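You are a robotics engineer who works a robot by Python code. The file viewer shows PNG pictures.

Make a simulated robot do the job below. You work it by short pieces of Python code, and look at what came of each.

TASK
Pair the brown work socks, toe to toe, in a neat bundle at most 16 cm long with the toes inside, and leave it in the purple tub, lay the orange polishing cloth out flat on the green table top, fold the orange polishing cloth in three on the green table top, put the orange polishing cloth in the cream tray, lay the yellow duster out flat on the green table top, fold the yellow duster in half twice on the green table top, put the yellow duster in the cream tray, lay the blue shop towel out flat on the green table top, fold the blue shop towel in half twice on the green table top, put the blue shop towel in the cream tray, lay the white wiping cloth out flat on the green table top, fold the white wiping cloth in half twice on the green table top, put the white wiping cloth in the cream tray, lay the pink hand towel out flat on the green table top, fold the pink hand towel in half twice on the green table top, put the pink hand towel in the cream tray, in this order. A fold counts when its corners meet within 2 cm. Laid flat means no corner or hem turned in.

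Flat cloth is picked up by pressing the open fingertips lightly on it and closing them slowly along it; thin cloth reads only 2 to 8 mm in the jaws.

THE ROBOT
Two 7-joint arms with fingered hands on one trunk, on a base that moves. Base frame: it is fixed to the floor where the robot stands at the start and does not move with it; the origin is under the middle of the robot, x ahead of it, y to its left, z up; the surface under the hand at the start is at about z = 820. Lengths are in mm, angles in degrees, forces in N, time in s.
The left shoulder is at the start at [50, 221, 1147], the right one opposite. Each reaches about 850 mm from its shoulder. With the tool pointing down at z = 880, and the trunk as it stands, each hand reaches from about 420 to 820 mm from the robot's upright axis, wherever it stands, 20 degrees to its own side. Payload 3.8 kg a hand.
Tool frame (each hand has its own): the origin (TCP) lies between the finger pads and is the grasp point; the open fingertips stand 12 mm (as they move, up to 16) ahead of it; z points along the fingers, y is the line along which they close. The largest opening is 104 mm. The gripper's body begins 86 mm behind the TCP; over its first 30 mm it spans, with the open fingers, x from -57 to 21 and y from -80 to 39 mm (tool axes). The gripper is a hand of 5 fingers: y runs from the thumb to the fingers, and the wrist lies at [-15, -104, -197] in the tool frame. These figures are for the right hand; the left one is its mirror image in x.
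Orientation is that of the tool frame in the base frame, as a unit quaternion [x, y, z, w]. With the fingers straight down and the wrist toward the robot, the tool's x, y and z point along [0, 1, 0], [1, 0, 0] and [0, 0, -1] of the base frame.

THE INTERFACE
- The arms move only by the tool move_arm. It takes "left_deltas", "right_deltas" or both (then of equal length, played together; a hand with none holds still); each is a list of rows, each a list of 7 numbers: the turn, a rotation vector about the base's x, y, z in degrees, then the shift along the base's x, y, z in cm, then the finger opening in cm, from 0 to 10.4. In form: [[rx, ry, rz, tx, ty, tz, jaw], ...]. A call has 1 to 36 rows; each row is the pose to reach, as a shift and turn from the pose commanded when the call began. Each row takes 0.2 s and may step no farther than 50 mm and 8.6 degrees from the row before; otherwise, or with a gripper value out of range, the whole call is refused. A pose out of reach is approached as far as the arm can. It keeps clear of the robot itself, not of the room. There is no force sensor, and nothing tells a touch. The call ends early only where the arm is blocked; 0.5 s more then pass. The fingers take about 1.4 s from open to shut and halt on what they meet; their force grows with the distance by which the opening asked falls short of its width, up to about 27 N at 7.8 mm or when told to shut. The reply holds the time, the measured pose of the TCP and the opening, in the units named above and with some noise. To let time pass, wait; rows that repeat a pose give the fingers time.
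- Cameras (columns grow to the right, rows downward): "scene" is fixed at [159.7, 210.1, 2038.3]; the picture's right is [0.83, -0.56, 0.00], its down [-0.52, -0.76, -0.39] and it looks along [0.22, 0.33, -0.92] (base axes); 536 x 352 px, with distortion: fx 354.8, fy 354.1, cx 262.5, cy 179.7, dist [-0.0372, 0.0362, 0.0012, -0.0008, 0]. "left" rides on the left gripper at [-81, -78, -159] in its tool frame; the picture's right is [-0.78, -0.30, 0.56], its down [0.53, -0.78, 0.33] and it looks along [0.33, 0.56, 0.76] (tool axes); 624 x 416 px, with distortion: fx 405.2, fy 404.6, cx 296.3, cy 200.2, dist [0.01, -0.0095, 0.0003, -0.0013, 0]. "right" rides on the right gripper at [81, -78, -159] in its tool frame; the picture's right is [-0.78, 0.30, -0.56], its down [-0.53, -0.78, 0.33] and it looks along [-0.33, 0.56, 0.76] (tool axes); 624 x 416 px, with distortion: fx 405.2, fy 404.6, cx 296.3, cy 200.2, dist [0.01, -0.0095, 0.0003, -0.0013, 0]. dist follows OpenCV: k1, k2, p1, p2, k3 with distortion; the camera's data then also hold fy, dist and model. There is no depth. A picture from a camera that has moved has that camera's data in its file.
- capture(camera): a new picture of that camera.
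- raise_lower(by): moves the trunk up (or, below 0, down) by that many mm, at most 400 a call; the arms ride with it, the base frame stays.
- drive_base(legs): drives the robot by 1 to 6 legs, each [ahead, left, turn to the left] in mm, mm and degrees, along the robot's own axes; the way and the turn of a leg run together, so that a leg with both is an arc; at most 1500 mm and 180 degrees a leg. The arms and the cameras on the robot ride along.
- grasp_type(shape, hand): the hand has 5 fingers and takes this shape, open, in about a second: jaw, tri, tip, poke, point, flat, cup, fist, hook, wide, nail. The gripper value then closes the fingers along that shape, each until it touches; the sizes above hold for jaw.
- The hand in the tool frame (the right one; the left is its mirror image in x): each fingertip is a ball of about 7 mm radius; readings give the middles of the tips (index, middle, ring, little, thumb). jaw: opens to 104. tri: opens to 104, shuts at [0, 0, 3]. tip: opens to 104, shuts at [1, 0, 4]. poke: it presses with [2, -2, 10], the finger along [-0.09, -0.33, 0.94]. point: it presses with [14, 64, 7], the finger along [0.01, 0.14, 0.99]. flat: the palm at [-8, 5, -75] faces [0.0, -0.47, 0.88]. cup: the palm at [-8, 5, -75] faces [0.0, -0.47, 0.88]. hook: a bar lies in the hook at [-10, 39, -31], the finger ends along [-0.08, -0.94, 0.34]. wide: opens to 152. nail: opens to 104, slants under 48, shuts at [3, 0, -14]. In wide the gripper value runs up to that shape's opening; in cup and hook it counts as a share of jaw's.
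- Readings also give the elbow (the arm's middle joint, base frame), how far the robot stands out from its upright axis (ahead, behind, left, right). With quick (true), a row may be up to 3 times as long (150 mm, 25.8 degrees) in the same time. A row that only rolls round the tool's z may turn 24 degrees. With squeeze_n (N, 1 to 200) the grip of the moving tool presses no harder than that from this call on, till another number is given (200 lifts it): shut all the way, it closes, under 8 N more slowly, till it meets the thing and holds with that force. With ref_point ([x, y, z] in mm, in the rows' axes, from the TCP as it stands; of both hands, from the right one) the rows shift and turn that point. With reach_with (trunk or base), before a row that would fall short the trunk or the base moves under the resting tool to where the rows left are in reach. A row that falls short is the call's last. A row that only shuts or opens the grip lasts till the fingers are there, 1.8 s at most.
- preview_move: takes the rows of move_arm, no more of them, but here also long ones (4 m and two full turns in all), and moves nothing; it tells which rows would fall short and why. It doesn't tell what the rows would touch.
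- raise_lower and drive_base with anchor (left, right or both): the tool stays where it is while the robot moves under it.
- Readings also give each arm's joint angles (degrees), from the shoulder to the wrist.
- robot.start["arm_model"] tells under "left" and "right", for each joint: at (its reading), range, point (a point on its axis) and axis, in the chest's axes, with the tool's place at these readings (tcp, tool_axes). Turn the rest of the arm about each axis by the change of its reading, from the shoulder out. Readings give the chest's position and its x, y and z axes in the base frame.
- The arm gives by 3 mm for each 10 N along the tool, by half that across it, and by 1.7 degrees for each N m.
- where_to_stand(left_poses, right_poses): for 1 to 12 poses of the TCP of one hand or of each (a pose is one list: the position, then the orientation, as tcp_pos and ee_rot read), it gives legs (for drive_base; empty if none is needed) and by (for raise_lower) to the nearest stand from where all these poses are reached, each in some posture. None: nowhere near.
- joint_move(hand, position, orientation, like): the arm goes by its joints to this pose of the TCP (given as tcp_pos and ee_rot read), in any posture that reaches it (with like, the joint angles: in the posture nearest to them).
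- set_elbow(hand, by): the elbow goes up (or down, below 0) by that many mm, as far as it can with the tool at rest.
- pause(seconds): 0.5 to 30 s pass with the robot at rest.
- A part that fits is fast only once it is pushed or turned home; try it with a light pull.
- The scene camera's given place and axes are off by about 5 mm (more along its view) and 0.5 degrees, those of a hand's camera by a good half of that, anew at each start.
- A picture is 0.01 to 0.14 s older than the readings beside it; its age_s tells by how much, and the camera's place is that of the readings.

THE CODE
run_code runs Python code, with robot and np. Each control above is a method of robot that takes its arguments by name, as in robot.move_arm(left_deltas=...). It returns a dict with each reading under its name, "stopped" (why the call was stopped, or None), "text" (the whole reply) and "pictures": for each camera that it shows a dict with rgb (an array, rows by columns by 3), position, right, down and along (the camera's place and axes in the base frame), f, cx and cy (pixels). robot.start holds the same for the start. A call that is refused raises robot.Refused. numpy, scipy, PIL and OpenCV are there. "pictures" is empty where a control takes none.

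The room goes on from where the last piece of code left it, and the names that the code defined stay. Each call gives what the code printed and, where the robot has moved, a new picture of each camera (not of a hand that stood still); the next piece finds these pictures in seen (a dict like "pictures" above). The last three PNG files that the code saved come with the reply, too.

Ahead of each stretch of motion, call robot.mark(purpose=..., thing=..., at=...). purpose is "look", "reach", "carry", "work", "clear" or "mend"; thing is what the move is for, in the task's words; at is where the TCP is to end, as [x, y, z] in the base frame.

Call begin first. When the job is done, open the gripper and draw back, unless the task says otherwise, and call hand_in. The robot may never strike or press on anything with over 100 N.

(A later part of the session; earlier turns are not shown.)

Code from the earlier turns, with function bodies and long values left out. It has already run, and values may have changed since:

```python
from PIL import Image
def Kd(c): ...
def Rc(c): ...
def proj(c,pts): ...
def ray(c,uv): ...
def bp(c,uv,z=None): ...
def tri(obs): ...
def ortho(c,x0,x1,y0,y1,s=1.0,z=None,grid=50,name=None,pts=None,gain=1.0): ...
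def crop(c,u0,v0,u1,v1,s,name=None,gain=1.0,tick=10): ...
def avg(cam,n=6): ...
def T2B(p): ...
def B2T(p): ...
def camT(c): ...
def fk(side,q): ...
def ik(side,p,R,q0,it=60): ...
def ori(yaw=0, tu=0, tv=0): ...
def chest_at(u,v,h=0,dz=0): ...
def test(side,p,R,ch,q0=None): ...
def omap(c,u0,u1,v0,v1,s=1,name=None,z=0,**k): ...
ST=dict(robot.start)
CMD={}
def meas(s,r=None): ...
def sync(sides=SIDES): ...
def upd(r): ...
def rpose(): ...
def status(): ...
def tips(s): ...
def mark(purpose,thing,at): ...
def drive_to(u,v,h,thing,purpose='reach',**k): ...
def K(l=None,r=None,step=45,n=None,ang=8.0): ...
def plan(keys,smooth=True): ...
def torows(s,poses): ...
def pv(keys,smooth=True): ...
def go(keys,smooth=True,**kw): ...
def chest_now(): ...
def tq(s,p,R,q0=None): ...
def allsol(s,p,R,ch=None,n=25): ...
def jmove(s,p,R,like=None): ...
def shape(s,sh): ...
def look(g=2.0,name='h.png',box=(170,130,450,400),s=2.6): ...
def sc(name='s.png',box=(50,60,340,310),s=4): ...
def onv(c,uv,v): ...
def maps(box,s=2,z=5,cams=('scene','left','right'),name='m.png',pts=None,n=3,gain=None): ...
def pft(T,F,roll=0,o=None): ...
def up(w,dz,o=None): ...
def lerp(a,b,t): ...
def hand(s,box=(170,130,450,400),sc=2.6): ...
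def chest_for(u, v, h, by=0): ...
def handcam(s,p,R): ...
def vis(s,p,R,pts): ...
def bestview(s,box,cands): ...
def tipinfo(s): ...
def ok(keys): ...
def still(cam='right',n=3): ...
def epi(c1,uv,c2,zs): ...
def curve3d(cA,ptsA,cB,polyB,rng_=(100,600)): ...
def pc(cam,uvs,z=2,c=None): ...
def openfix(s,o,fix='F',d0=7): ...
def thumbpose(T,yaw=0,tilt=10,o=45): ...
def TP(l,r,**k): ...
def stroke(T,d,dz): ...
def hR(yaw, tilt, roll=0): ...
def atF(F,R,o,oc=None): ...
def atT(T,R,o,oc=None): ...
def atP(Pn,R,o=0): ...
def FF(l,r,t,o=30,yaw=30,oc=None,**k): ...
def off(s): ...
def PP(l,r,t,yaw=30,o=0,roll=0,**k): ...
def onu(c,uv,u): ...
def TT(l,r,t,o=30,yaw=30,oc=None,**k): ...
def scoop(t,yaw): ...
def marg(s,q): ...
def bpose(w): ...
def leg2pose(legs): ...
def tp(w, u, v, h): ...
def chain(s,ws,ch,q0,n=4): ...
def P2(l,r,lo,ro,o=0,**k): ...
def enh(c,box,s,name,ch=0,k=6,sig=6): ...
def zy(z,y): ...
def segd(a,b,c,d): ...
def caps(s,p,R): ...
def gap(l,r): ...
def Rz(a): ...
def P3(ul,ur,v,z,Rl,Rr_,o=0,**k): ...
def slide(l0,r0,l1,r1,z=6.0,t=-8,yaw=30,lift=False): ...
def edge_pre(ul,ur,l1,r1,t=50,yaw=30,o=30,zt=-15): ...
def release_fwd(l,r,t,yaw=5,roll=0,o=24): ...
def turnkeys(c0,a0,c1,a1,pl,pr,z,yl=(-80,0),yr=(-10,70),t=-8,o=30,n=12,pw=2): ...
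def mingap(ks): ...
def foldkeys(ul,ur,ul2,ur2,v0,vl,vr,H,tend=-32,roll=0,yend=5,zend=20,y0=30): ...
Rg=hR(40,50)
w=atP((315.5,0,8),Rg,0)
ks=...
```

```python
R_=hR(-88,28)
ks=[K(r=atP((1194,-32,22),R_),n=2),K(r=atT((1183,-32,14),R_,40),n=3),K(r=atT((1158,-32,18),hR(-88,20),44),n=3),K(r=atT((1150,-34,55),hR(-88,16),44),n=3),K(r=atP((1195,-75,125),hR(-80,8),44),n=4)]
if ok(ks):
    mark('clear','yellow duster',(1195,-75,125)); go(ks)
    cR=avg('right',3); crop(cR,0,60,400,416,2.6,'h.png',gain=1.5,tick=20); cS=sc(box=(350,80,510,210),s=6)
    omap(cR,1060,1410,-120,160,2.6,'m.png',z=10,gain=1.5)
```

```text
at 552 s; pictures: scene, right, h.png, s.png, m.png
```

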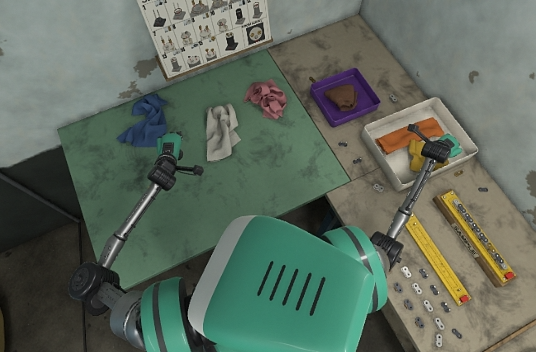

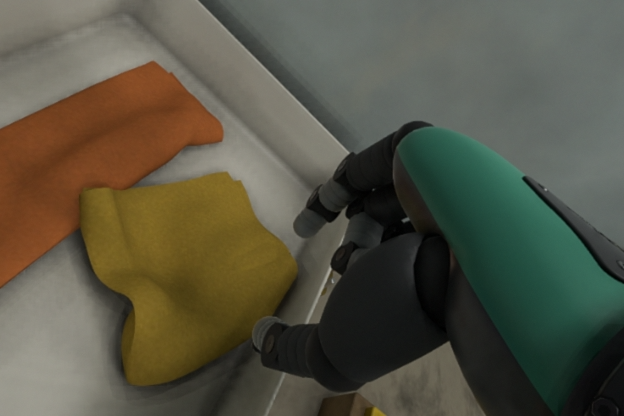

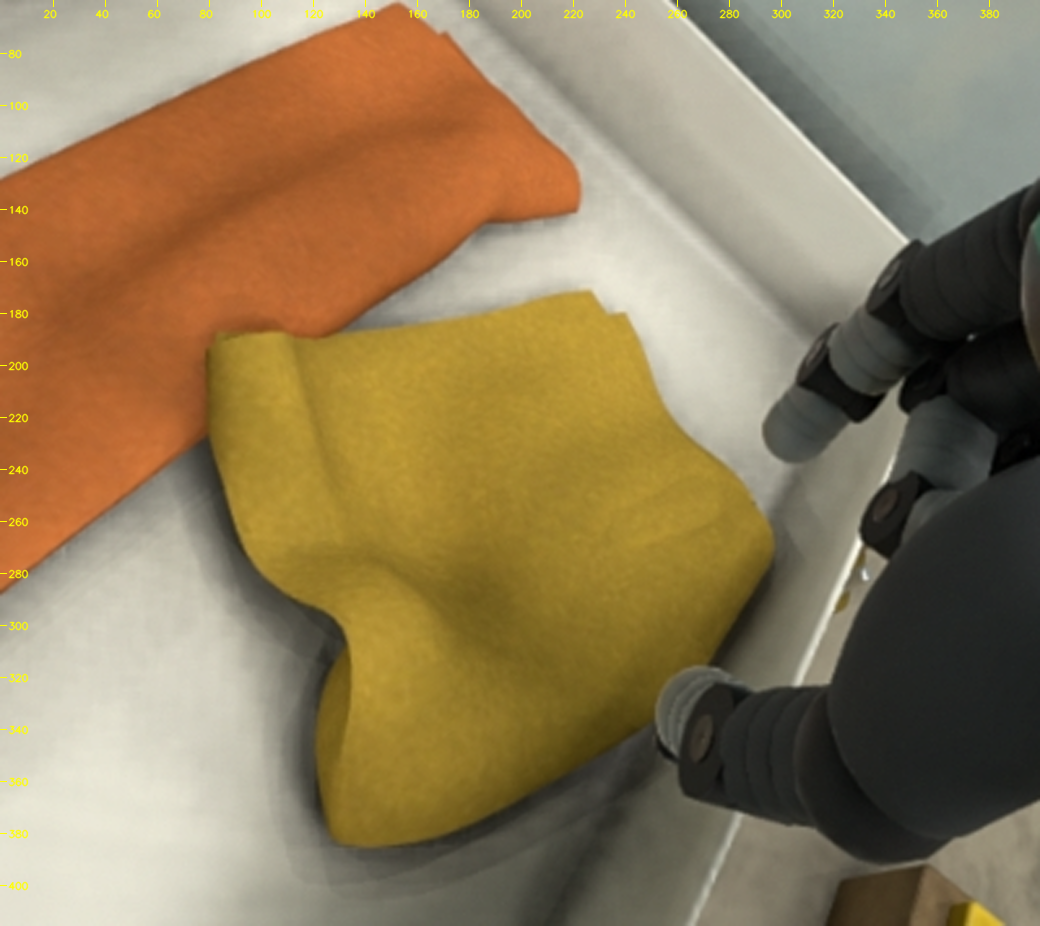

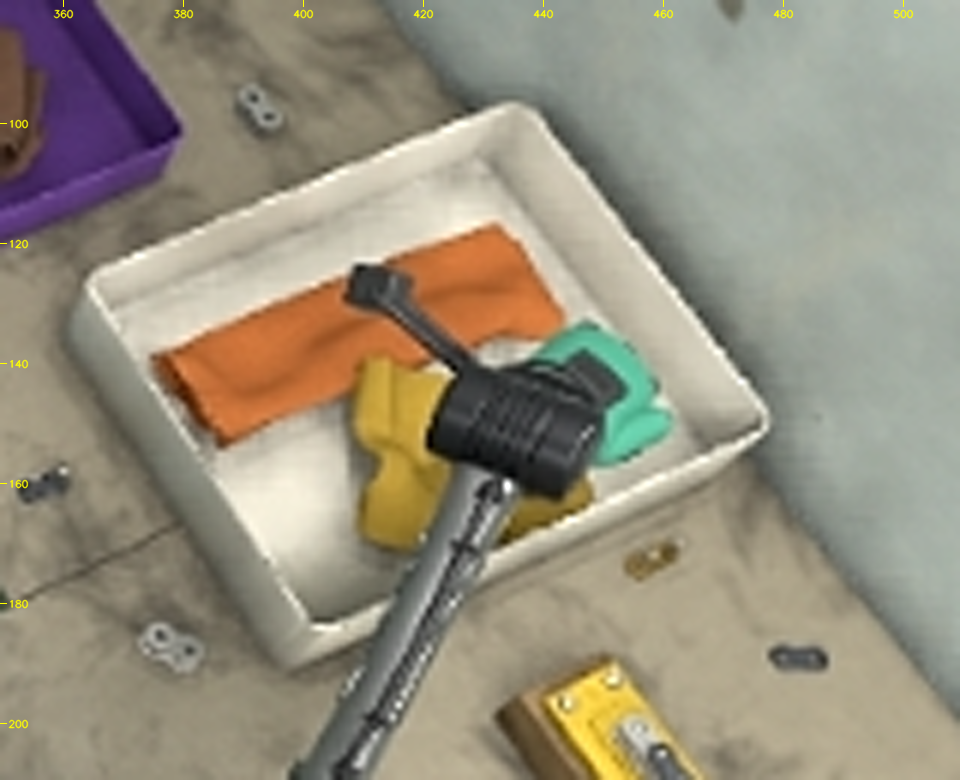

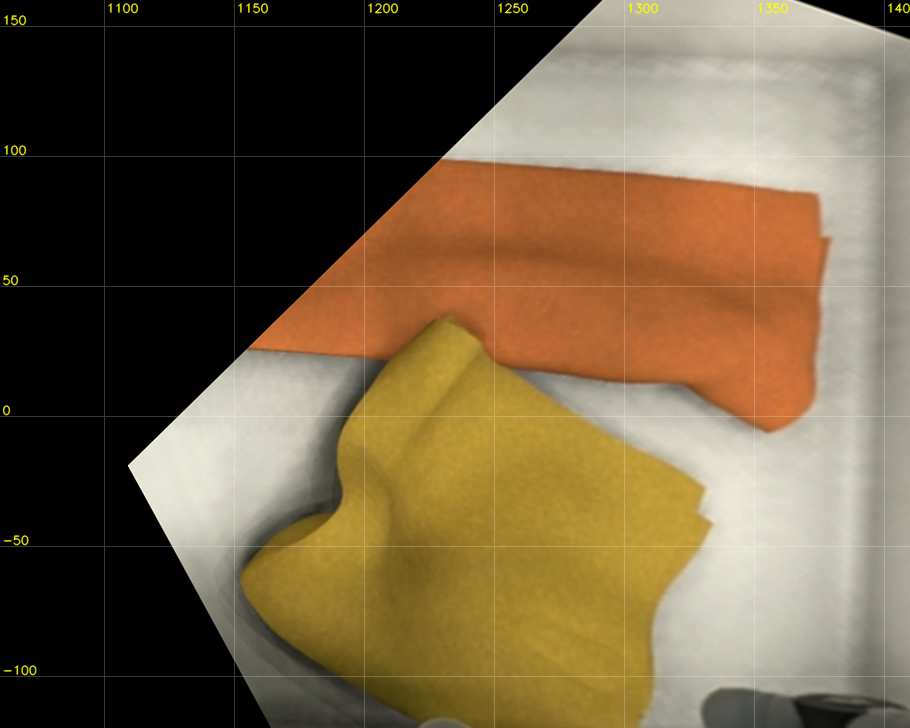

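```python
TRAY=dict(u0=1068,u1=1396,v0=-108,v1=150,h=72)
def hullpts(s,p,R,o=0):
    g=1 if s=='right' else -1
    S_=[((0,o/2+7,4),7),((0,o/2+20,-20),9),((0,o*.3+35,-45),11),((0,-o/2-7,3),7),((0,-o/2-18,-22),10),((0,-o*.35-30,-55),19),((-5,-42,-90),24),
        ((-14,25,-27),10),((-31,25,-30),10),((-46,22,-40),10),((-44,30,-70),14),((-44,-10,-95),15),((-15,-55,-135),42),((-15,-80,-165),40),((-15,-104,-197),44),((83,-82,-164),24),((35,-85,-168),12)]
    return np.array([np.array(p)+R@(np.array(c)*[g,1,1]) for c,_ in S_]),np.array([r for _,r in S_])
def trayclear(s,w):
    Pp,r=hullpts(s,*w); T=TRAY; out=[]
    for (x,y,z),rr in zip(Pp,r):
        du=min(abs(x-T['u0']),abs(x-T['u1'])) if T['v0']<=y<=T['v1'] else np.hypot(min(abs(x-T['u0']),abs(x-T['u1'])),min(abs(y-T['v0']),abs(y-T['v1'])))
        dv=min(abs(y-T['v0']),abs(y-T['v1'])) if T['u0']<=x<=T['u1'] else 1e3
        d=min(du,dv); out.append(min(np.hypot(d,max(0,z-T['h'])),1412-x)-rr)
    i=int(np.argmin(out)); return round(out[i]),i
print('check vs the earlier touch',trayclear('right',atP((1328,53,28),hR(-19,41))))
def lay2(uf,vc,zf=25,sp=110,dl=(28,20),dr=(22,20),t0=32):
    f=lambda u,z,tl,tr:(atP((u,vc+sp/2,z),hR(-90-dl[0],tl)),atP((u,vc-sp/2,z),hR(-90+dr[0],tr)))
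    return [f(uf+112,150,t0,t0),f(uf+55,75,t0-4,t0-4),f(uf,zf,dl[1],dr[1])]
for st in [(585,-258,-72,-65),(585,-258,-80,-65),(580,-255,-66,-85)]:
    ch=chest_for(*st); print(st)
    for uf in (1235,1160):
        ws=lay2(uf,8)
        for l,r in ws:
            a=test('left',l[0],l[1],ch,[85,10,-65,70,10,-60,68]); b=test('right',r[0],r[1],ch,[80,20,-50,50,40,-40,20])
            print('  ',uf,a[0].astype(int),a[1],a[3],'|',b[0].astype(int),b[1],b[3],gap(l,r)[0][0],trayclear('left',l),trayclear('right',r))
```

```text
check vs the earlier touch (-9, 13)
(585, -258, -72, -65)
   1235 [ 93   8 -43  23  95 -48 -56] 17.6 [853.  82. 234.] | [ 83  13 -57  66  14 -54  49] 0.0 [ 998. -401.  183.] 44 (37, 9) (40, 8)
   1235 [ 82  24 -58  51 100 -40 -43] 0.0 [804. 148. 182.] | [ 73  16 -58  79   8 -60  54] 0.0 [ 983. -421.  135.] 38 (55, 5) (38, 5)
   1235 [ 78  34 -64  67  92 -40 -29] 0.0 [767. 182. 170.] | [ 69  17 -61  85  11 -68  56] 0.0 [ 974. -427.  117.] 24 (28, 12) (11, 9)
   1160 [ 86  32 -59  63  99 -40 -34] 0.0 [784. 178. 202.] | [ 78  18 -58  87  10 -67  54] 0.0 [ 993. -427.  158.] 44 (105, 3) (88, 3)
   1160 [ 79  43 -65  79  96 -34 -27] 0.0 [732. 212. 180.] | [ 68  19 -59  96   4 -72  58] 0.0 [ 972. -438.  113.] 38 (55, 5) (38, 5)
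   1160 [ 76  51 -69  90  88 -35 -17] 0.0 [699. 230. 180.] | [ 64  18 -63 100   6 -79  61] 0.0 [ 963. -439.   97.] 24 (17, 6) (11, 9)
(585, -258, -80, -65)
   1235 [ 88  26 -48  41  98 -45 -46] 0.0 [860. 125. 213.] | [ 90   0 -65  52  18 -47  49] 0.0 [ 970. -389.  211.] 44 (37, 9) (40, 8)
   1235 [ 80  41 -61  65 101 -36 -36] 0.0 [804. 182. 184.] | [ 79   5 -65  68  11 -55  55] 0.0 [ 961. -414.  157.] 38 (55, 5) (38, 5)
   1235 [ 75  49 -63  77  92 -37 -24] 0.0 [769. 206. 176.] | [ 74   6 -67  75  13 -63  55] 0.0 [ 953. -422.  135.] 24 (28, 12) (11, 9)
   1160 [ 82  47 -58  74  99 -37 -28] 0.0 [785. 202. 202.] | [ 83   7 -64  77  12 -62  55] 0.0 [ 970. -425.  178.] 44 (105, 3) (88, 3)
   1160 [ 76  58 -64  88  97 -30 -23] 0.0 [735. 231. 194.] | [ 73   9 -65  87   5 -68  59] 0.0 [ 952. -437.  128.] 38 (55, 5) (38, 5)
   1160 [ 72  65 -67  98  89 -32 -14] 0.0 [703. 244. 196.] | [ 69   9 -68  92   8 -75  60] 0.0 [ 942. -438.  109.] 24 (17, 6) (11, 9)
(580, -255, -66, -85)
   1235 [ 169  -22   -7    3  103 -114 -171] 789.0 [678. -93. 497.] | [ 82  23 -53  76  15 -60  48] 0.0 [1019. -405.  158.] 44 (37, 9) (40, 8)
   1235 [ 88  10 -54  38  97 -44 -48] 0.0 [807. 120. 180.] | [ 73  26 -55  88  11 -65  54] 0.0 [1004. -426.  116.] 38 (55, 5) (38, 5)
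   1235 [ 83  23 -64  59  91 -44 -31] 0.0 [766. 166. 157.] | [ 69  27 -57  94  13 -73  57] 0.0 [ 997. -431.  101.] 24 (28, 12) (11, 9)
   1160 [ 90  18 -55  53  96 -44 -37] 0.0 [786. 154. 191.] | [ 78  27 -54  95  12 -72  54] 0.0 [1014. -427.  141.] 44 (105, 3) (88, 3)
   1160 [ 84  32 -65  73  96 -37 -28] 0.0 [732. 201. 166.] | [ 68  28 -56 104   6 -77  59] 0.0 [ 995. -439.   99.] 38 (55, 5) (38, 5)
   1160 [ 80  40 -67  85  87 -40 -18] 0.0 [698. 221. 155.] | [ 65  28 -59 108   9 -83  62] 0.0 [ 988. -439.   86.] 24 (17, 6) (11, 9)
at 552 s; pictures: none, as the robot has not moved
```

```python
u0,v0,h0=rpose()
w=tp(atP((-320,530,190),hR(-38,25),20),u0,v0,h0)
mark('mend','yellow duster',w[0]); go([K(l=w,step=40)])
r=drive_to(585,-258,-80,'yellow duster',purpose='mend',anchor='right'); print(r['text'][:100]); status()
r=upd(robot.raise_lower(by=-145,anchor='both')); sync(); status()
cs=maps((1050,1410,-130,170),s=1.5,z=10,gain={'scene':1.1,'left':1.3,'right':1.5})
```

```text
t: 564.1
left_tcp_pos: [858.8, 583.8, 1012.6]
left_ee_rot: [0.868, 0.447, 0.099, 0.192]
left_opening
t 564.1 robot uvh [ 591.2 -260.3  -79.6] chest [ 574. -261.  415.] pitch 3.5 out [679.0, 369.0, 570.0, 357.0]
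left [1049.7  153.6  192.6] err [0. 0. 0.] 0.0 open 18.9 tip q [ 48.  83. -55. 101. 127. -28. -51.] elb [575. 254. 384.]
right [1195.1  -72.9  129.1] err [0. 0. 0.] 0.0 open 44.1 tip q [ 46. -19. -27.  63. -19. -71.  34.] elb [ 837. -328.  231.]
t 567.1 robot uvh [ 591.1 -260.3  -79.6] chest [ 620. -253.  268.] pitch 12.8 out [679.0, 369.0, 576.0, 357.0]
left [1049.6  152.5  192.6] err [0. 0. 0.] 0.0 open 18.9 tip q [ 64.  96. -42. 111. 125. -41. -32.] elb [572. 264. 286.]
right [1193.3  -72.5  130.6] err [0. 0. 0.] 0.0 open 44.1 tip q [ 62. -24. -24.  80. -20. -94.  26.] elb [ 888. -296.  107.]
at 567 s; pictures: scene, right, left, m.png
```

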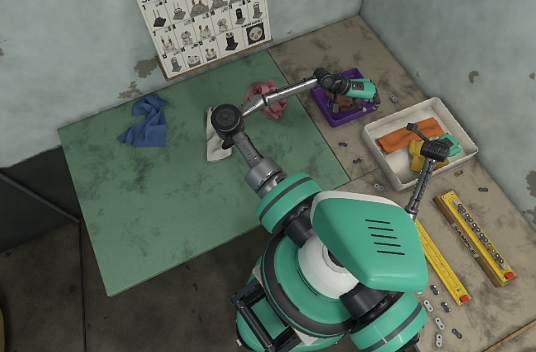

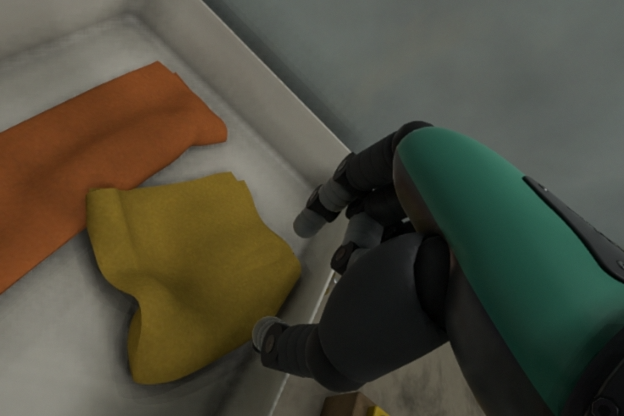

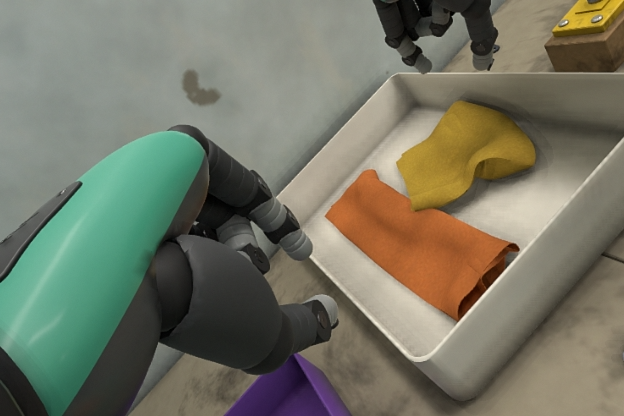

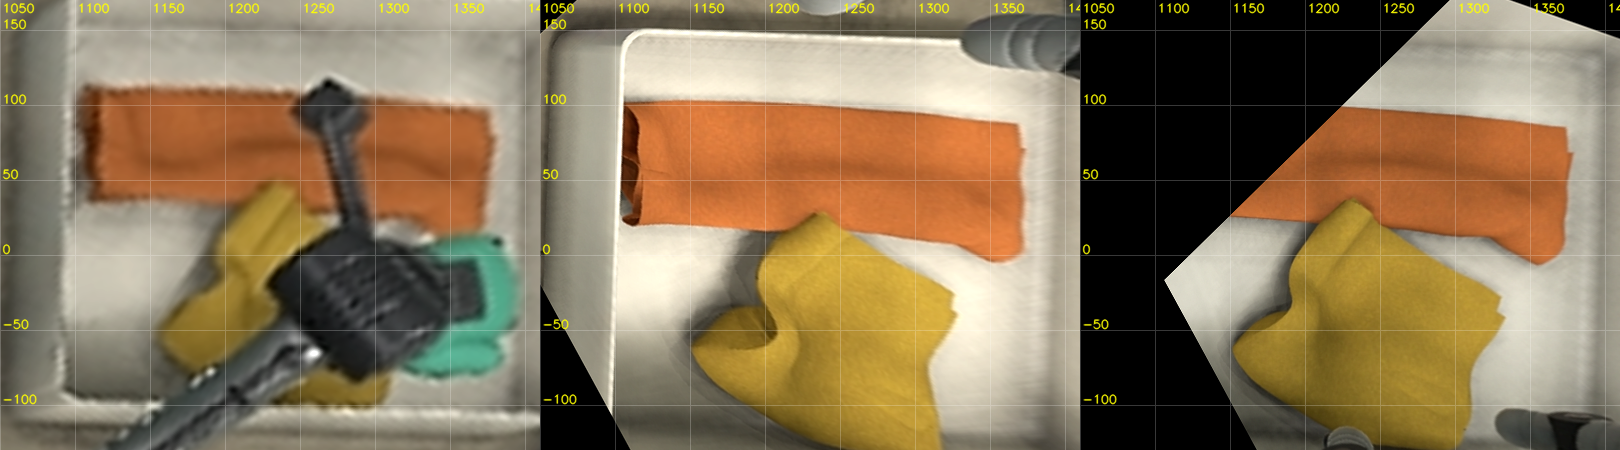

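```python
cL=avg('left',8); cR=avg('right',8)
crop(cL,385,85,555,225,7,'h.png',gain=1.5,tick=10); crop(cR,70,160,320,400,4,'h2.png',gain=1.9,tick=20)
L,Rr=camT(cL),camT(cR)
for n,a,b in [('spineL',(414,210),(88,192)),('open c',(401,155),(232,172)),('open c2',(396,163),(245,181)),('far roll',(457,100),(301,270)),('lobe',(535,160),(135,380)),('notch',(478,160),(138,303)),('or c',(324,216),(158,62)),('or pt',(374,170),(226,140))]:
    p,e=tri([(L,a),(Rr,b)]); print(n,p.round(),e)
```

```text
spineL [1221.   33.   24.] [1.4, 1.4]
open c [1319.  -31.   19.] [3.9, 3.9]
open c2 [1370.  -46.  -25.] [3.6, 3.6]
far roll [1280. -119.   33.] [1.7, 1.7]
lobe [1150.  -63.   14.] [2.0, 2.0]
notch [1177.  -33.   42.] [0.4, 0.4]
or c [1381.   86.    2.] [0.1, 0.1]
or pt [1362.   -7.    4.] [0.7, 0.7]
at 567 s; pictures: h.png, h2.png
```

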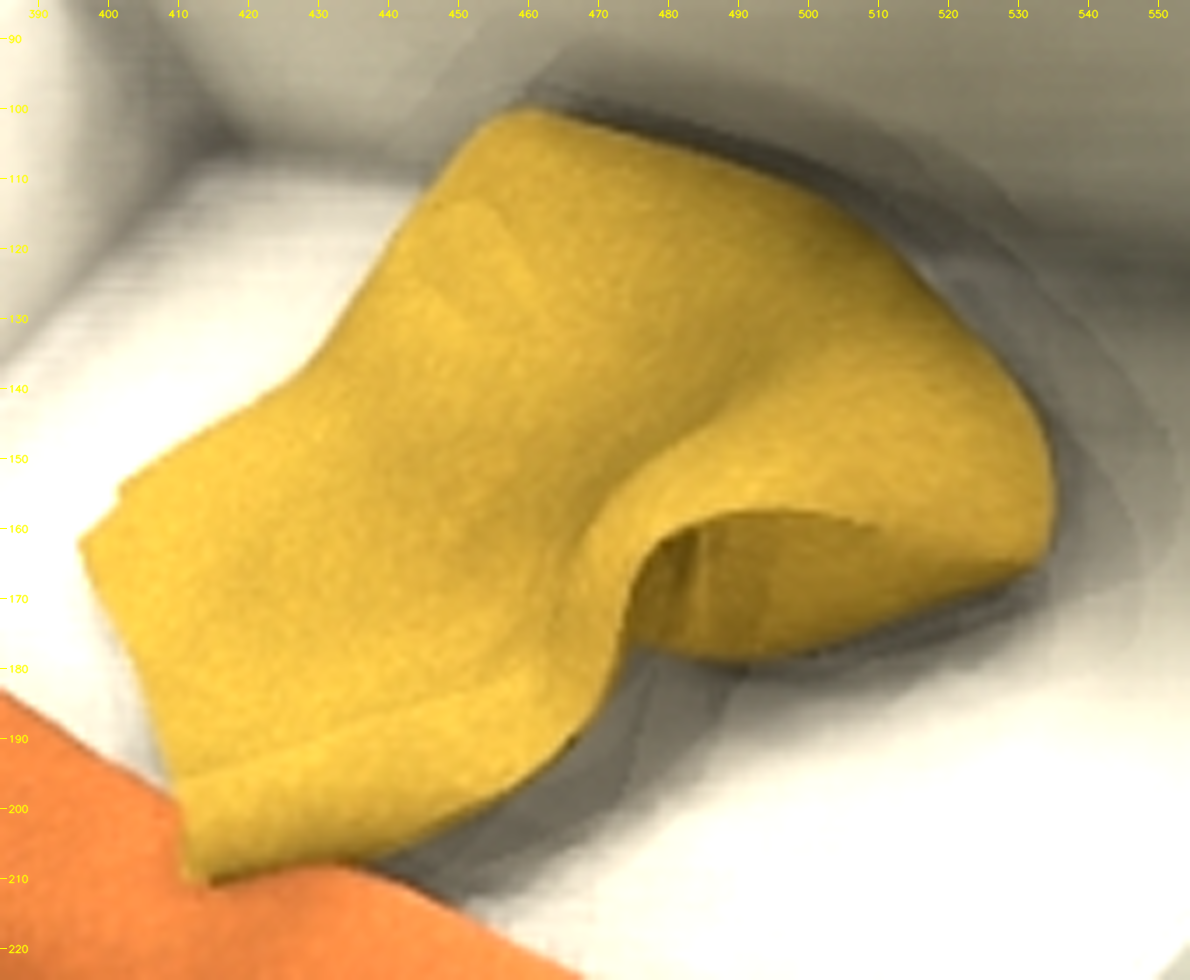

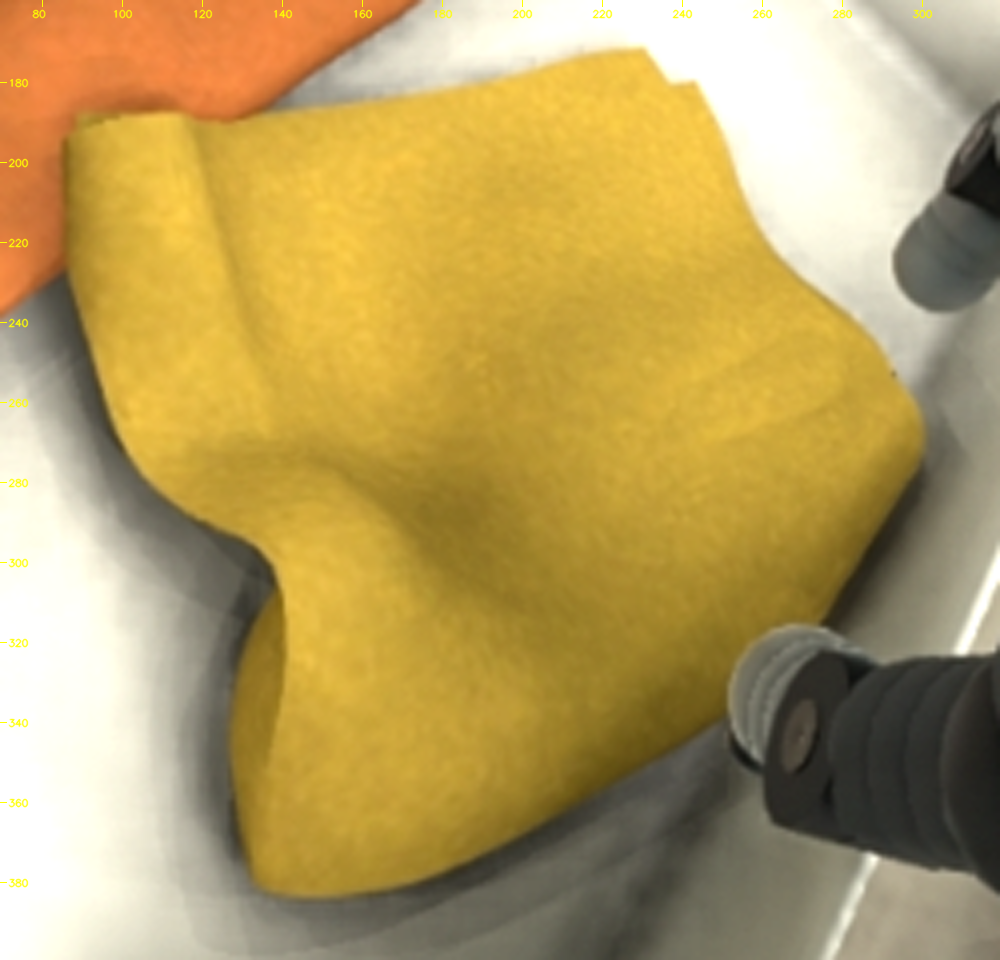

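```python
res=[]
for yw in (-50,-65,-80,-95):
    for t in (10,20):
        for ro in (0,-15,-25):
            R_=hR(yw,t,ro); w=atT((1245,96,11),R_,8); w0=atT((1245,56,11),R_,8)
            q=tq('left',w[0],w[1]); res.append((trayclear('left',w),yw,t,ro,q[1],q[0].astype(int).tolist(),gap(w0,CMD['right'])[0][0]))
for r in sorted(res,key=lambda r:-r[0][0])[:14]: print(r)
```

```text
((23, 9), -95, 10, -25, np.float64(0.0), [72, 36, -57, 82, 23, -64, 22], -6)
((22, 9), -95, 20, -25, np.float64(0.0), [64, 39, -53, 89, 12, -57, 30], 17)
((19, 9), -80, 20, -25, np.float64(0.0), [67, 32, -55, 84, 3, -71, 41], 1)
((17, 9), -80, 10, -25, np.float64(0.0), [75, 30, -60, 77, 15, -75, 35], -24)
((13, 9), -65, 10, -25, np.float64(0.0), [78, 22, -62, 67, 11, -84, 45], -40)
((13, 9), -95, 10, -15, np.float64(0.0), [72, 38, -56, 81, 35, -59, 20], -9)
((12, 9), -50, 10, -25, np.float64(0.0), [82, 14, -63, 53, 8, -91, 54], -64)
((12, 15), -65, 20, -25, np.float64(0.0), [70, 23, -57, 75, -4, -83, 50], -38)
((12, 9), -95, 20, -15, np.float64(0.0), [65, 42, -52, 88, 25, -51, 28], 15)
((10, 9), -50, 20, -15, np.float64(0.0), [72, 21, -55, 71, -3, -88, 61], -51)
((10, 15), -50, 20, -25, np.float64(0.0), [75, 14, -57, 60, -8, -92, 57], -51)
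((9, 9), -80, 20, -15, np.float64(0.0), [66, 36, -53, 86, 12, -64, 43], -17)
((8, 9), -65, 20, -15, np.float64(0.0), [69, 29, -55, 81, 3, -77, 53], -25)
((7, 9), -80, 10, -15, np.float64(0.0), [74, 34, -57, 79, 24, -69, 36], -41)
at 567 s; pictures: none, as the robot has not moved
```

```python
R_=hR(-92,20,-22); Rw=Rz(-90)@ori(0,-55,0)
ks=[K(l=atT((1150,100,130),hR(-105,22,-10),8),r=atP((1165,-125,170),Rw,30),step=30),K(l=atT((1245,60,45),R_,8),step=22),K(l=atT((1252,56,20),R_,8),step=9),K(l=atT((1252,56,10.5),R_,8),step=4)]
ks2=[K(l=atT((1252,56,10.5),R_,8),n=1),K(l=atT((1252,96,10.5),R_,8),step=9),K(l=atT((1252,96,10.5),R_,8),n=1),K(l=atT((1240,88,50),R_,8),step=14)]
o=plan(ks+ks2); print(min(trayclear('left',w) for w in o['left']),mingap(ks+ks2))
if ok(ks+ks2):
    mark('mend','orange polishing cloth',(1252,96,12)); go(ks); tipinfo('left'); go(ks2,smooth=False)
    cs=maps((1050,1410,-130,170),s=1.5,z=10,gain={'scene':1.1,'left':1.3,'right':1.5})
```

```text
(18, 9) ((22, 'cam', 'thumb'), 13)
STOPPED: stopped in row 6 (right hand): the arm was blocked; the commanded pose is now the measured one
SHORT 219.5 t: 568.5
left_tcp_pos: [916.3, 540.8, 984.7]
left_ee_rot: [0.837, 0.508, 0.14, 0.149]
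left_opening: 8.2
left_shape: tip
left_fingertips: [[-1.5, 5.9, 2.3], [9.1, -4.4, -48.4], [24.4, -6.6, -58.0], [36.4, -7.9, -64.2], [-1.1, -7.0, 1.6]]
left_joint angles: [65.4, 78.8, -40.7, 113.3, 82.0, -43.9, 1.7]
left_elbow: [467.6, 749.0, 1049.5]
right_tcp_pos: [941.9, 301.1, 983.3]
right_ee_rot: [0.699, 0.661, 0.227, -0.149]
right_opening: 26.2
right_shape: tip
right_fingertips: [[1.3, 13.7, 1.9], [-8.6, -4
Traceback (most recent call last):
  File "code177", line 6, in <module>
    mark('mend','orange polishing cloth',(1252,96,12)); go(ks); tipinfo('left'); go(ks2,smooth=False)
                                                        ~~^^^^
  File "code5", line 88, in go
    print('SHORT',round(err,1),r['text'][:500]); sync(list(out)); raise RuntimeError('move fell short')
                                                                  ^^^^^^^^^^^^^^^^^^^^^^^^^^^^^^^^^^^^^
RuntimeError: move fell short
at 569 s; pictures: scene, right, left
```

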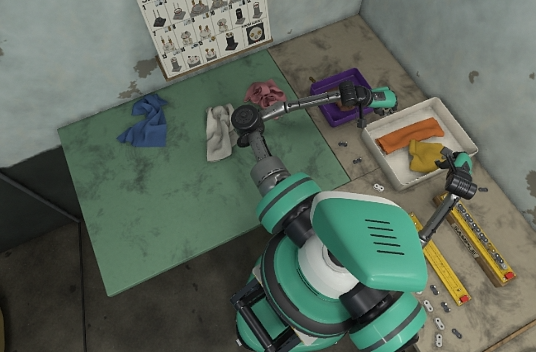

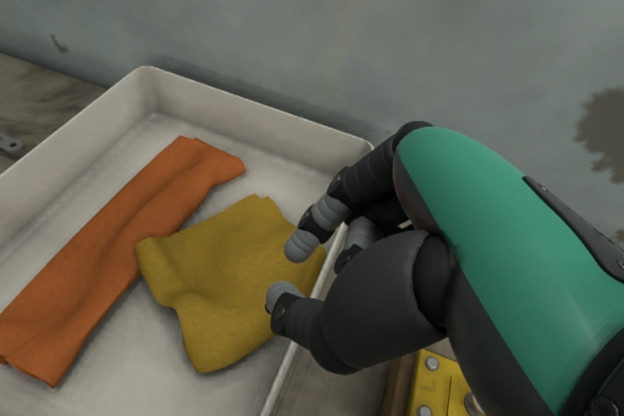

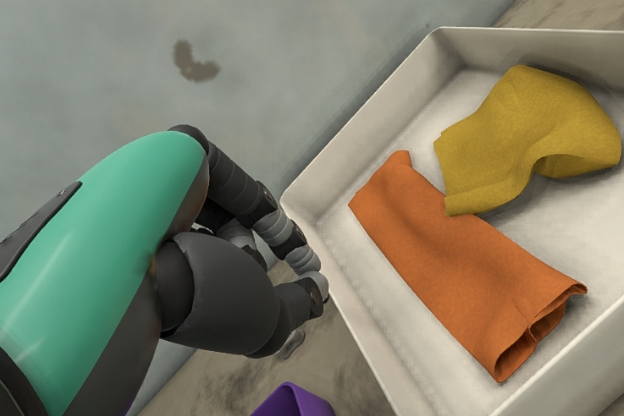

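```python
status(); print(ST['text'][500:1800])
cS=avg('scene',4); a=crop(cS,350,170,536,352,4,gain=1.2,tick=20); b=crop(robot.start['pictures']['scene'],350,170,536,352,4,gain=1.2,tick=20)
Image.fromarray(np.hstack([a,b])).save('s.png')
```

```text
t 568.5 robot uvh [ 591.1 -260.4  -79.6] chest [ 620. -254.  265.] pitch 12.9 out [641.0, 369.0, 575.0, 357.0]
left [1112.5  118.9  164.7] err [0. 0. 0.] 0.0 open 8.2 tip q [ 65.  79. -41. 113.  82. -44.   2.] elb [640. 264. 230.]
right [1170.6 -115.1  163.3] err [0. 0. 0.] 0.0 open 26.2 tip q [ 54. -12. -18. 104.   4. -94.  42.] elb [ 891. -357.   60.]
.5, -51.0], [-24.8, -7.0, -58.9], [-35.6, -6.7, -64.8], [0.6, -13.1, 1.0]]
right_joint angles: [53.6, -12.4, -18.0, 103.7, 4.1, -94.5, 41.6]
right_elbow: [631.6, 99.3, 879.5]
left joints allow a turn about the tool's z of: [170.0, -160.0]
right joints allow a turn about the tool's z of: [40.0, -160.0]
trunk travel left (down, up): [-162.0, 294.0]
robot x, y, heading: [348.0, 236.3, 2.5]
stands out: [641.0, 369.0, 575.0, 357.0]
chest position: [377.5, 238.8, 1084.8]
chest axes: [[0.9738, 0.0417, -0.2234], [-0.0429, 0.9991, -0.0006], [0.2231, 0.0102, 0.9747]]
stopped in row 6 (right hand): the arm was blocked; the commanded pose is now the measured one
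at 569 s; pictures: s.png
```

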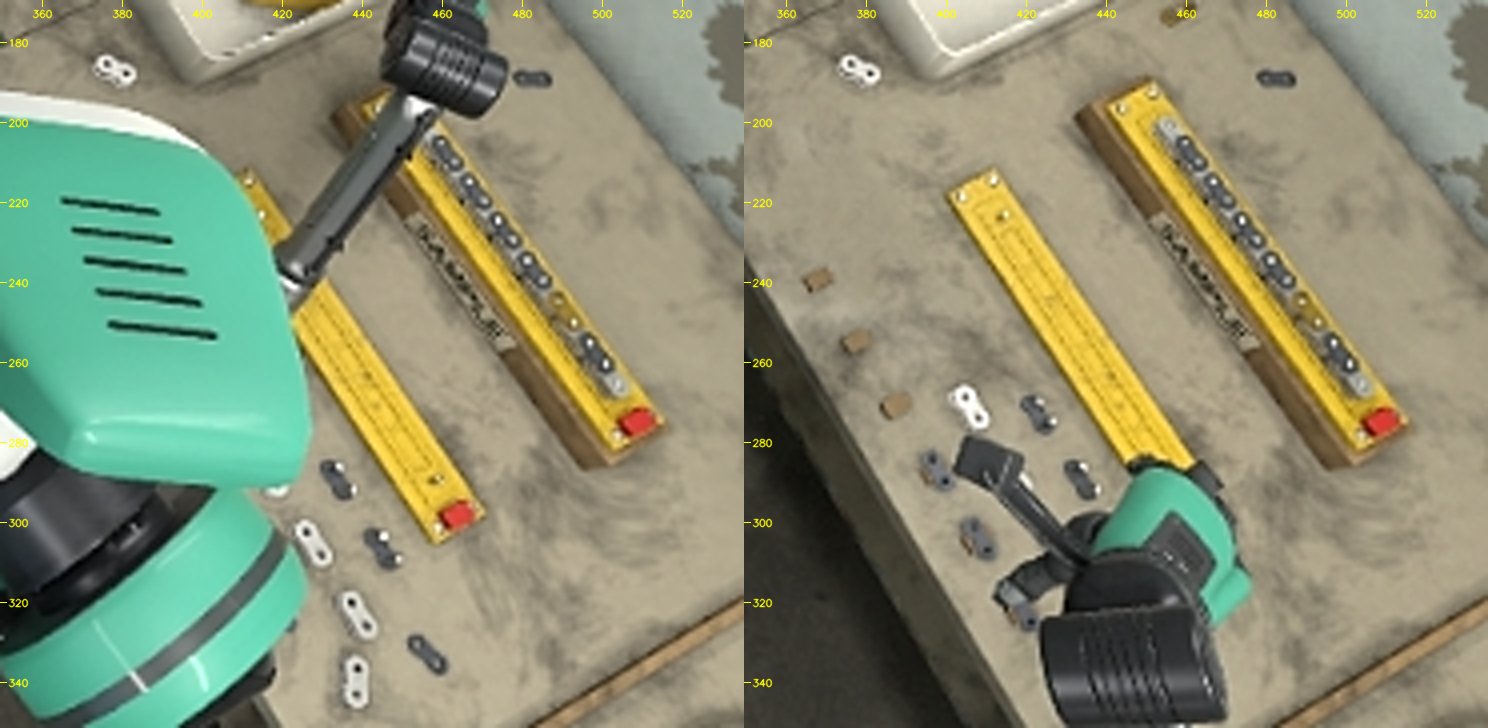

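```python
mark('mend','yellow duster',meas('right')[0])
r=upd(robot.set_elbow(hand='right',by=150)); sync(['right']); status()
cS=avg('scene',4); a=crop(cS,350,200,536,352,4,gain=1.2,tick=20); Image.fromarray(a).save('s.png')
```

```text
STOPPED: stopped (right hand): the arm was blocked; the commanded pose is now the measured one
t 569.8 robot uvh [ 591.3 -260.4  -79.6] chest [ 620. -252.  266.] pitch 13.0 out [645.0, 369.0, 575.0, 357.0]
left [1113.3  120.1  165.7] err [0.8 1.2 1. ] 0.3 open 9.4 tip q [ 65.  79. -41. 113.  82. -44.   1.] elb [640. 264. 230.]
right [1171.2 -113.3  162.4] err [0. 0. 0.] 0.0 open 30.8 tip q [ 56.  -7. -22. 104.   9. -94.  47.] elb [ 905. -378.   61.]
at 570 s; pictures: scene, right, s.png
```

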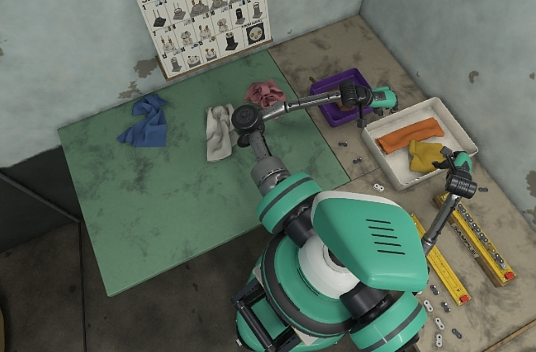

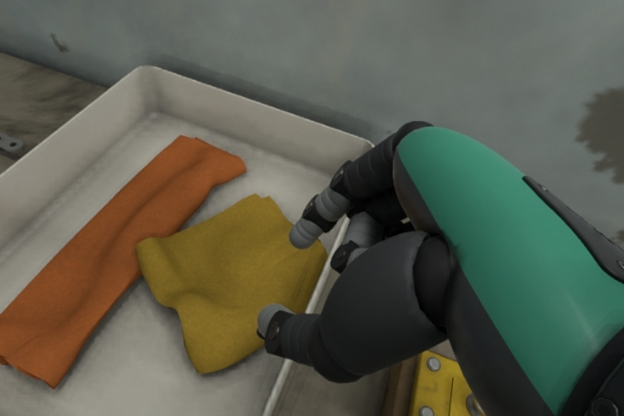

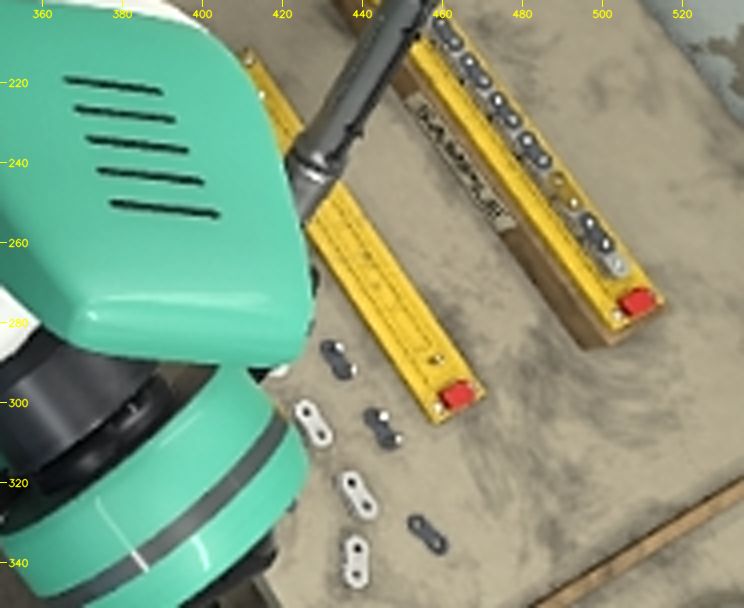

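```python
mark('mend','yellow duster',meas('right')[0]+[0,0,90])
r=upd(robot.raise_lower(by=90)); sync(); status()
cS=avg('scene',4); a=crop(cS,350,200,536,352,4,gain=1.2,tick=20); Image.fromarray(a).save('s.png')
s0=robot.start['pictures']['scene']
print(pc('scene',[(368,240),(378,255),(387,271),(397,287),(407,304),(418,322),(406,271),(423,273)],5,s0))
```

```text
t 571.5 robot uvh [ 591.3 -260.3  -79.6] chest [ 590. -258.  358.] pitch 6.6 out [647.0, 369.0, 558.0, 357.0]
left [1113.   118.7  254.2] err [0. 0. 0.] 0.0 open 9.4 tip q [ 50.  66. -27. 106.  76. -53.  -4.] elb [652. 241. 275.]
right [1172.8 -113.4  251. ] err [0. 0. 0.] 0.0 open 30.8 tip q [ 51. -11. -18.  96.   6. -90.  42.] elb [ 872. -368.  168.]
[[ 865.5 -214.6]
 [ 868.  -274.1]
 [ 865.4 -333. ]
 [ 866.  -391.5]
 [ 864.7 -450.6]
 [ 864.5 -511.5]
 [ 923.1 -361.7]
 [ 970.9 -392.8]]
at 572 s; pictures: scene, right, left, s.png
```

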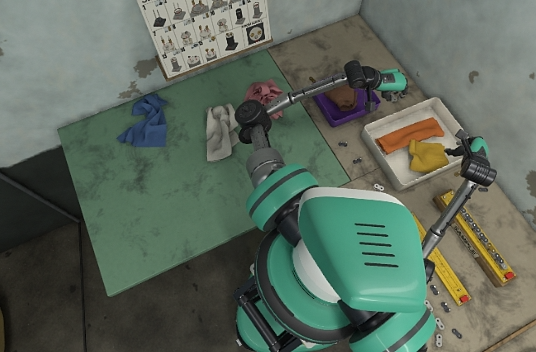

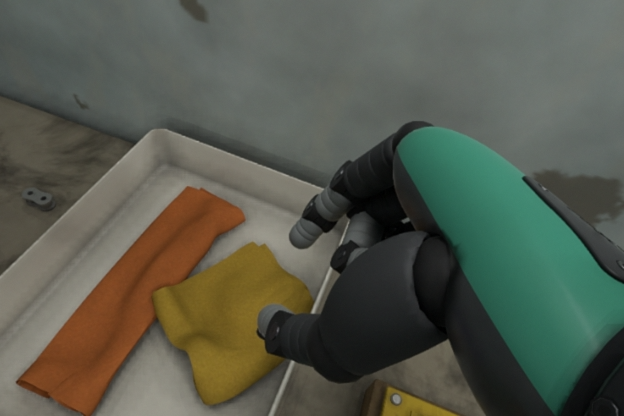

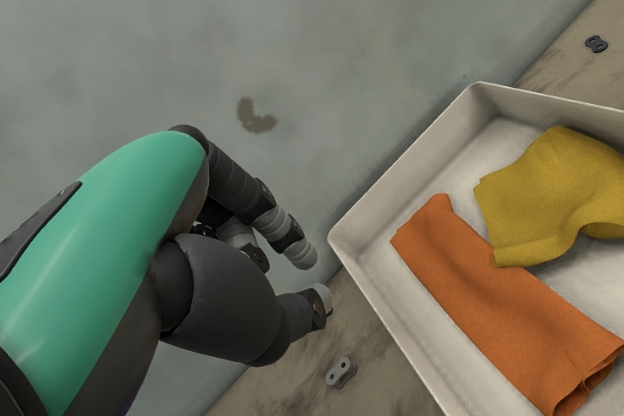

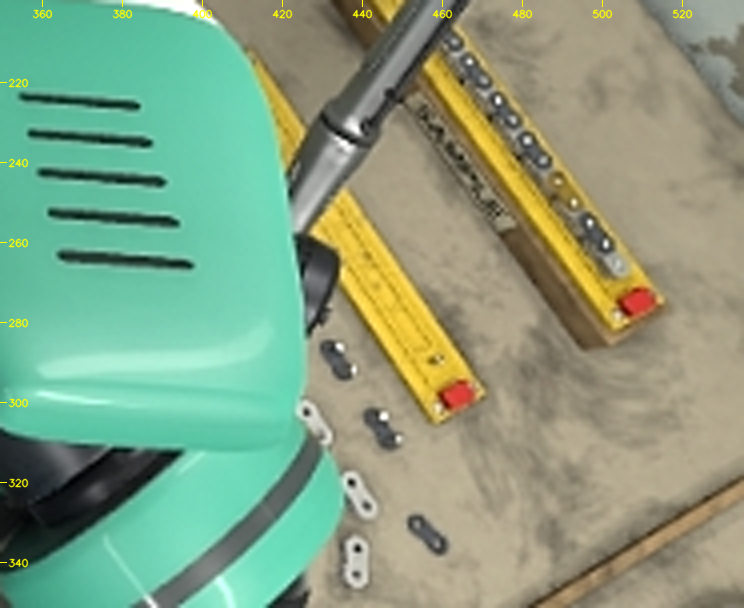

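```python
r=upd(robot.set_elbow(hand='right',by=110)); sync(['right']); status()
def elbows(ks,step=3):
    o=plan(ks); out={}
    for s in o:
        q=np.array(ST[s+'_joint angles']); zs=[]
        for w in o[s][::step]+[o[s][-1]]:
            r=tq(s,w[0],w[1],q); q=r[0]; zs.append(int(r[3][2]))
        out[s]=zs
    return out
R_=hR(-92,20,-22)
ks=[K(l=atT((1185,85,135),hR(-100,22,-15),8),step=30),K(l=atT((1245,60,45),R_,8),step=22),K(l=atT((1252,56,20),R_,8),step=9),K(l=atT((1252,56,10.5),R_,8),step=4)]
ks2=[K(l=atT((1252,56,10.5),R_,8),n=1),K(l=atT((1252,96,10.5),R_,8),step=9),K(l=atT((1252,96,10.5),R_,8),n=1),K(l=atT((1240,88,50),R_,8),step=14)]
o=plan(ks+ks2); print(min(trayclear('left',w) for w in o['left']),min(gap(w,CMD['right'])[0] for w in o['left']),elbows(ks+ks2),ok(ks+ks2))
```

```text
t 573.2 robot uvh [ 591.2 -260.3  -79.6] chest [ 588. -259.  360.] pitch 6.4 out [646.0, 369.0, 556.0, 391.0]
left [1112.2  119.6  255.6] err [-0.8  0.9  1.4] 0.1 open 9.4 tip q [ 48.  65. -25. 106.  75. -53.  -4.] elb [651. 239. 272.]
right [1170.6 -112.7  252.3] err [0. 0. 0.] 0.0 open 30.8 tip q [ 77.  24. -58.  96.  42. -73.  78.] elb [ 948. -515.  278.]
(18, 9) (70, 'cam', 'thumb') {'left': [262, 226, 200, 187, 182, 179, 180, 185, 186, 191, 191]} True
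at 573 s; pictures: scene
```

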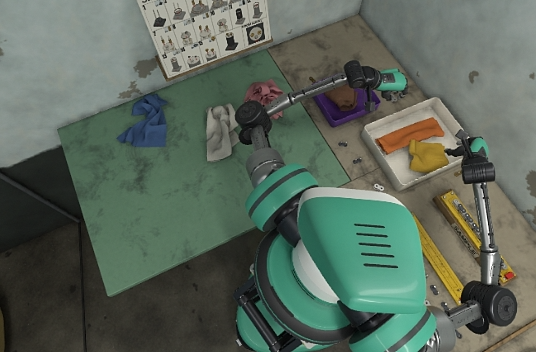

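```python
mark('mend','orange polishing cloth',(1252,96,12)); go(ks[:2]); status(); go(ks[2:]); tipinfo('left'); go(ks2,smooth=False); status()
cs=maps((1050,1410,-130,170),s=1.5,z=10,gain={'scene':1.1,'left':1.3,'right':1.5})
```

```text
t 575.9 robot uvh [ 591.2 -260.3  -79.6] chest [ 588. -259.  360.] pitch 6.4 out [744.0, 369.0, 401.0, 391.0]
left [1254.2   57.7   52.3] err [-0.2 -0.9  1. ] 0.3 open 8.8 tip q [ 51.  24. -45.  75.   0. -52.  29.] elb [776. 100. 176.]
right [1171.8 -112.8  252.6] err [ 1.2 -0.1  0.3] 0.2 open 30.8 tip q [ 77.  24. -58.  96.  42. -73.  78.] elb [ 946. -516.  277.]
left open 8.4 err [-0.7  0.1  2.7] tool [[-0.8, 11.3, 4.8], [0.3, -11.3, 1.4]] F,T [[1272.9, 55.3, 19.0], [1250.5, 55.9, 14.5]]
t 580.3 robot uvh [ 591.2 -260.3  -79.6] chest [ 588. -259.  361.] pitch 6.4 out [744.0, 369.0, 420.0, 391.0]
left [1249.5   87.1   57.5] err [0.1 0.5 1.2] 0.4 open 8.3 tip q [ 51.  28. -44.  76.   4. -51.  27.] elb [764. 120. 181.]
right [1173.  -112.5  251.8] err [ 2.4  0.2 -0.5] 0.2 open 30.8 tip q [ 77.  24. -58.  96.  42. -73.  78.] elb [ 946. -516.  277.]
at 580 s; pictures: scene, left, m.png
```

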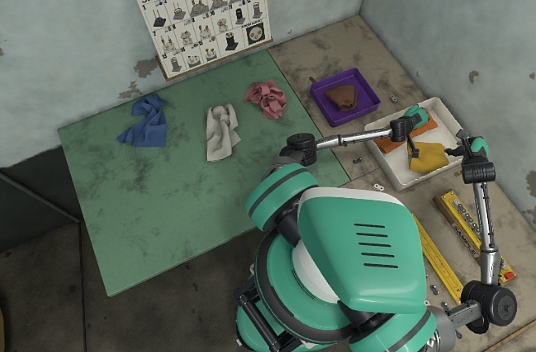

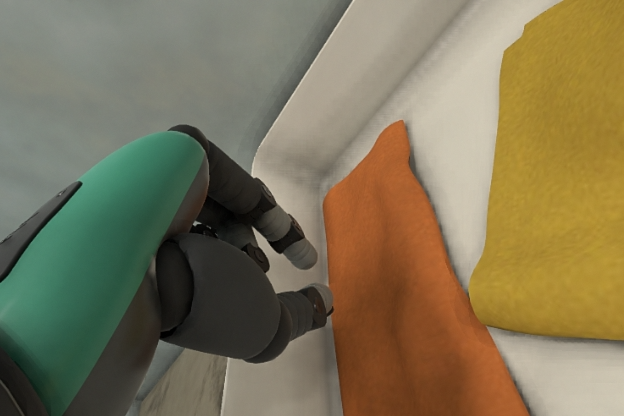

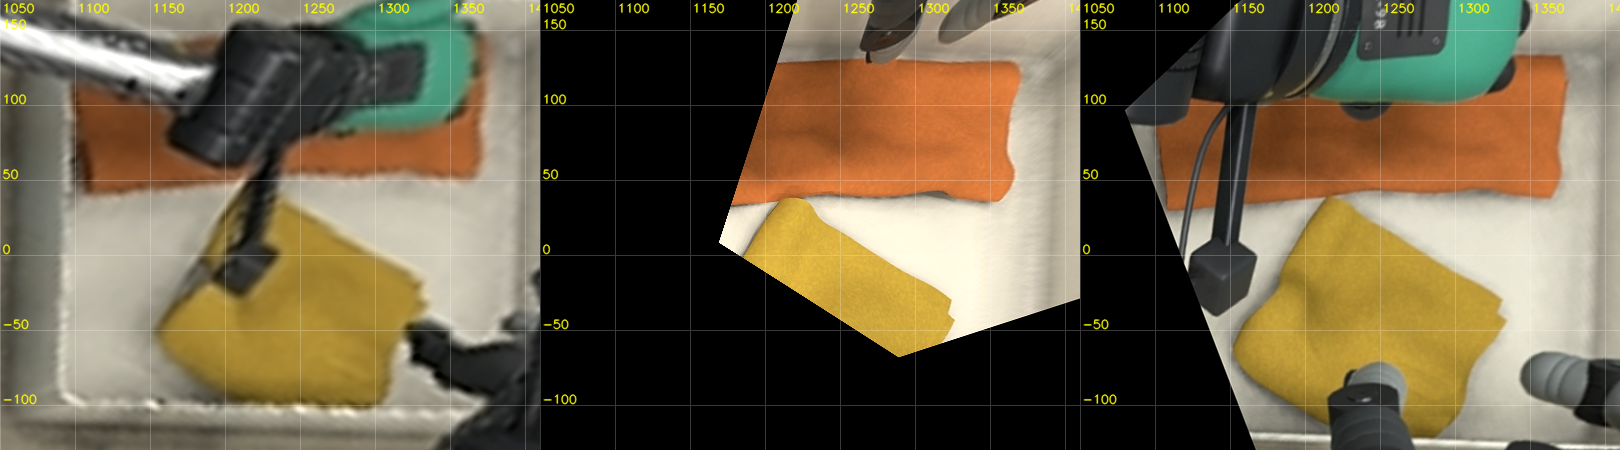

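```python
R_=hR(-120,28)
ks=[K(l=atP((1205,60,72),hR(-105,25,-10),24),step=18),K(l=atP((1180,35,55),R_,36),step=14)]
o=plan(ks); print(min(trayclear('left',w) for w in o['left']),min(gap(w,CMD['right'])[0] for w in o['left']),elbows(ks))
if ok(ks):
    mark('reach','yellow duster',(1205,12,20)); go(ks,squeeze_n=200); status()
    cL=avg('left',4); cR=avg('right',4)
    crop(cL,240,100,624,416,3,'h.png',gain=1.4,tick=20); crop(cR,100,220,340,416,4,'h2.png',gain=1.8,tick=20)
```

```text
(39, 5) (90, 'cam', 'thumb') {'left': [182, 192, 210, 194]}
t 582.1 robot uvh [ 591.2 -260.3  -79.6] chest [ 588. -259.  360.] pitch 6.4 out [672.0, 369.0, 506.0, 391.0]
left [1178.1   36.1   58.7] err [-0.5  0.3  0.7] 0.5 open 33.5 tip q [ 49.  50. -51.  84.  95. -26. -37.] elb [701. 198. 216.]
right [1172.8 -112.4  251.9] err [ 2.3  0.3 -0.4] 0.2 open 30.8 tip q [ 77.  24. -58.  96.  42. -73.  78.] elb [ 946. -516.  277.]
at 582 s; pictures: scene, left, h.png, h2.png
```

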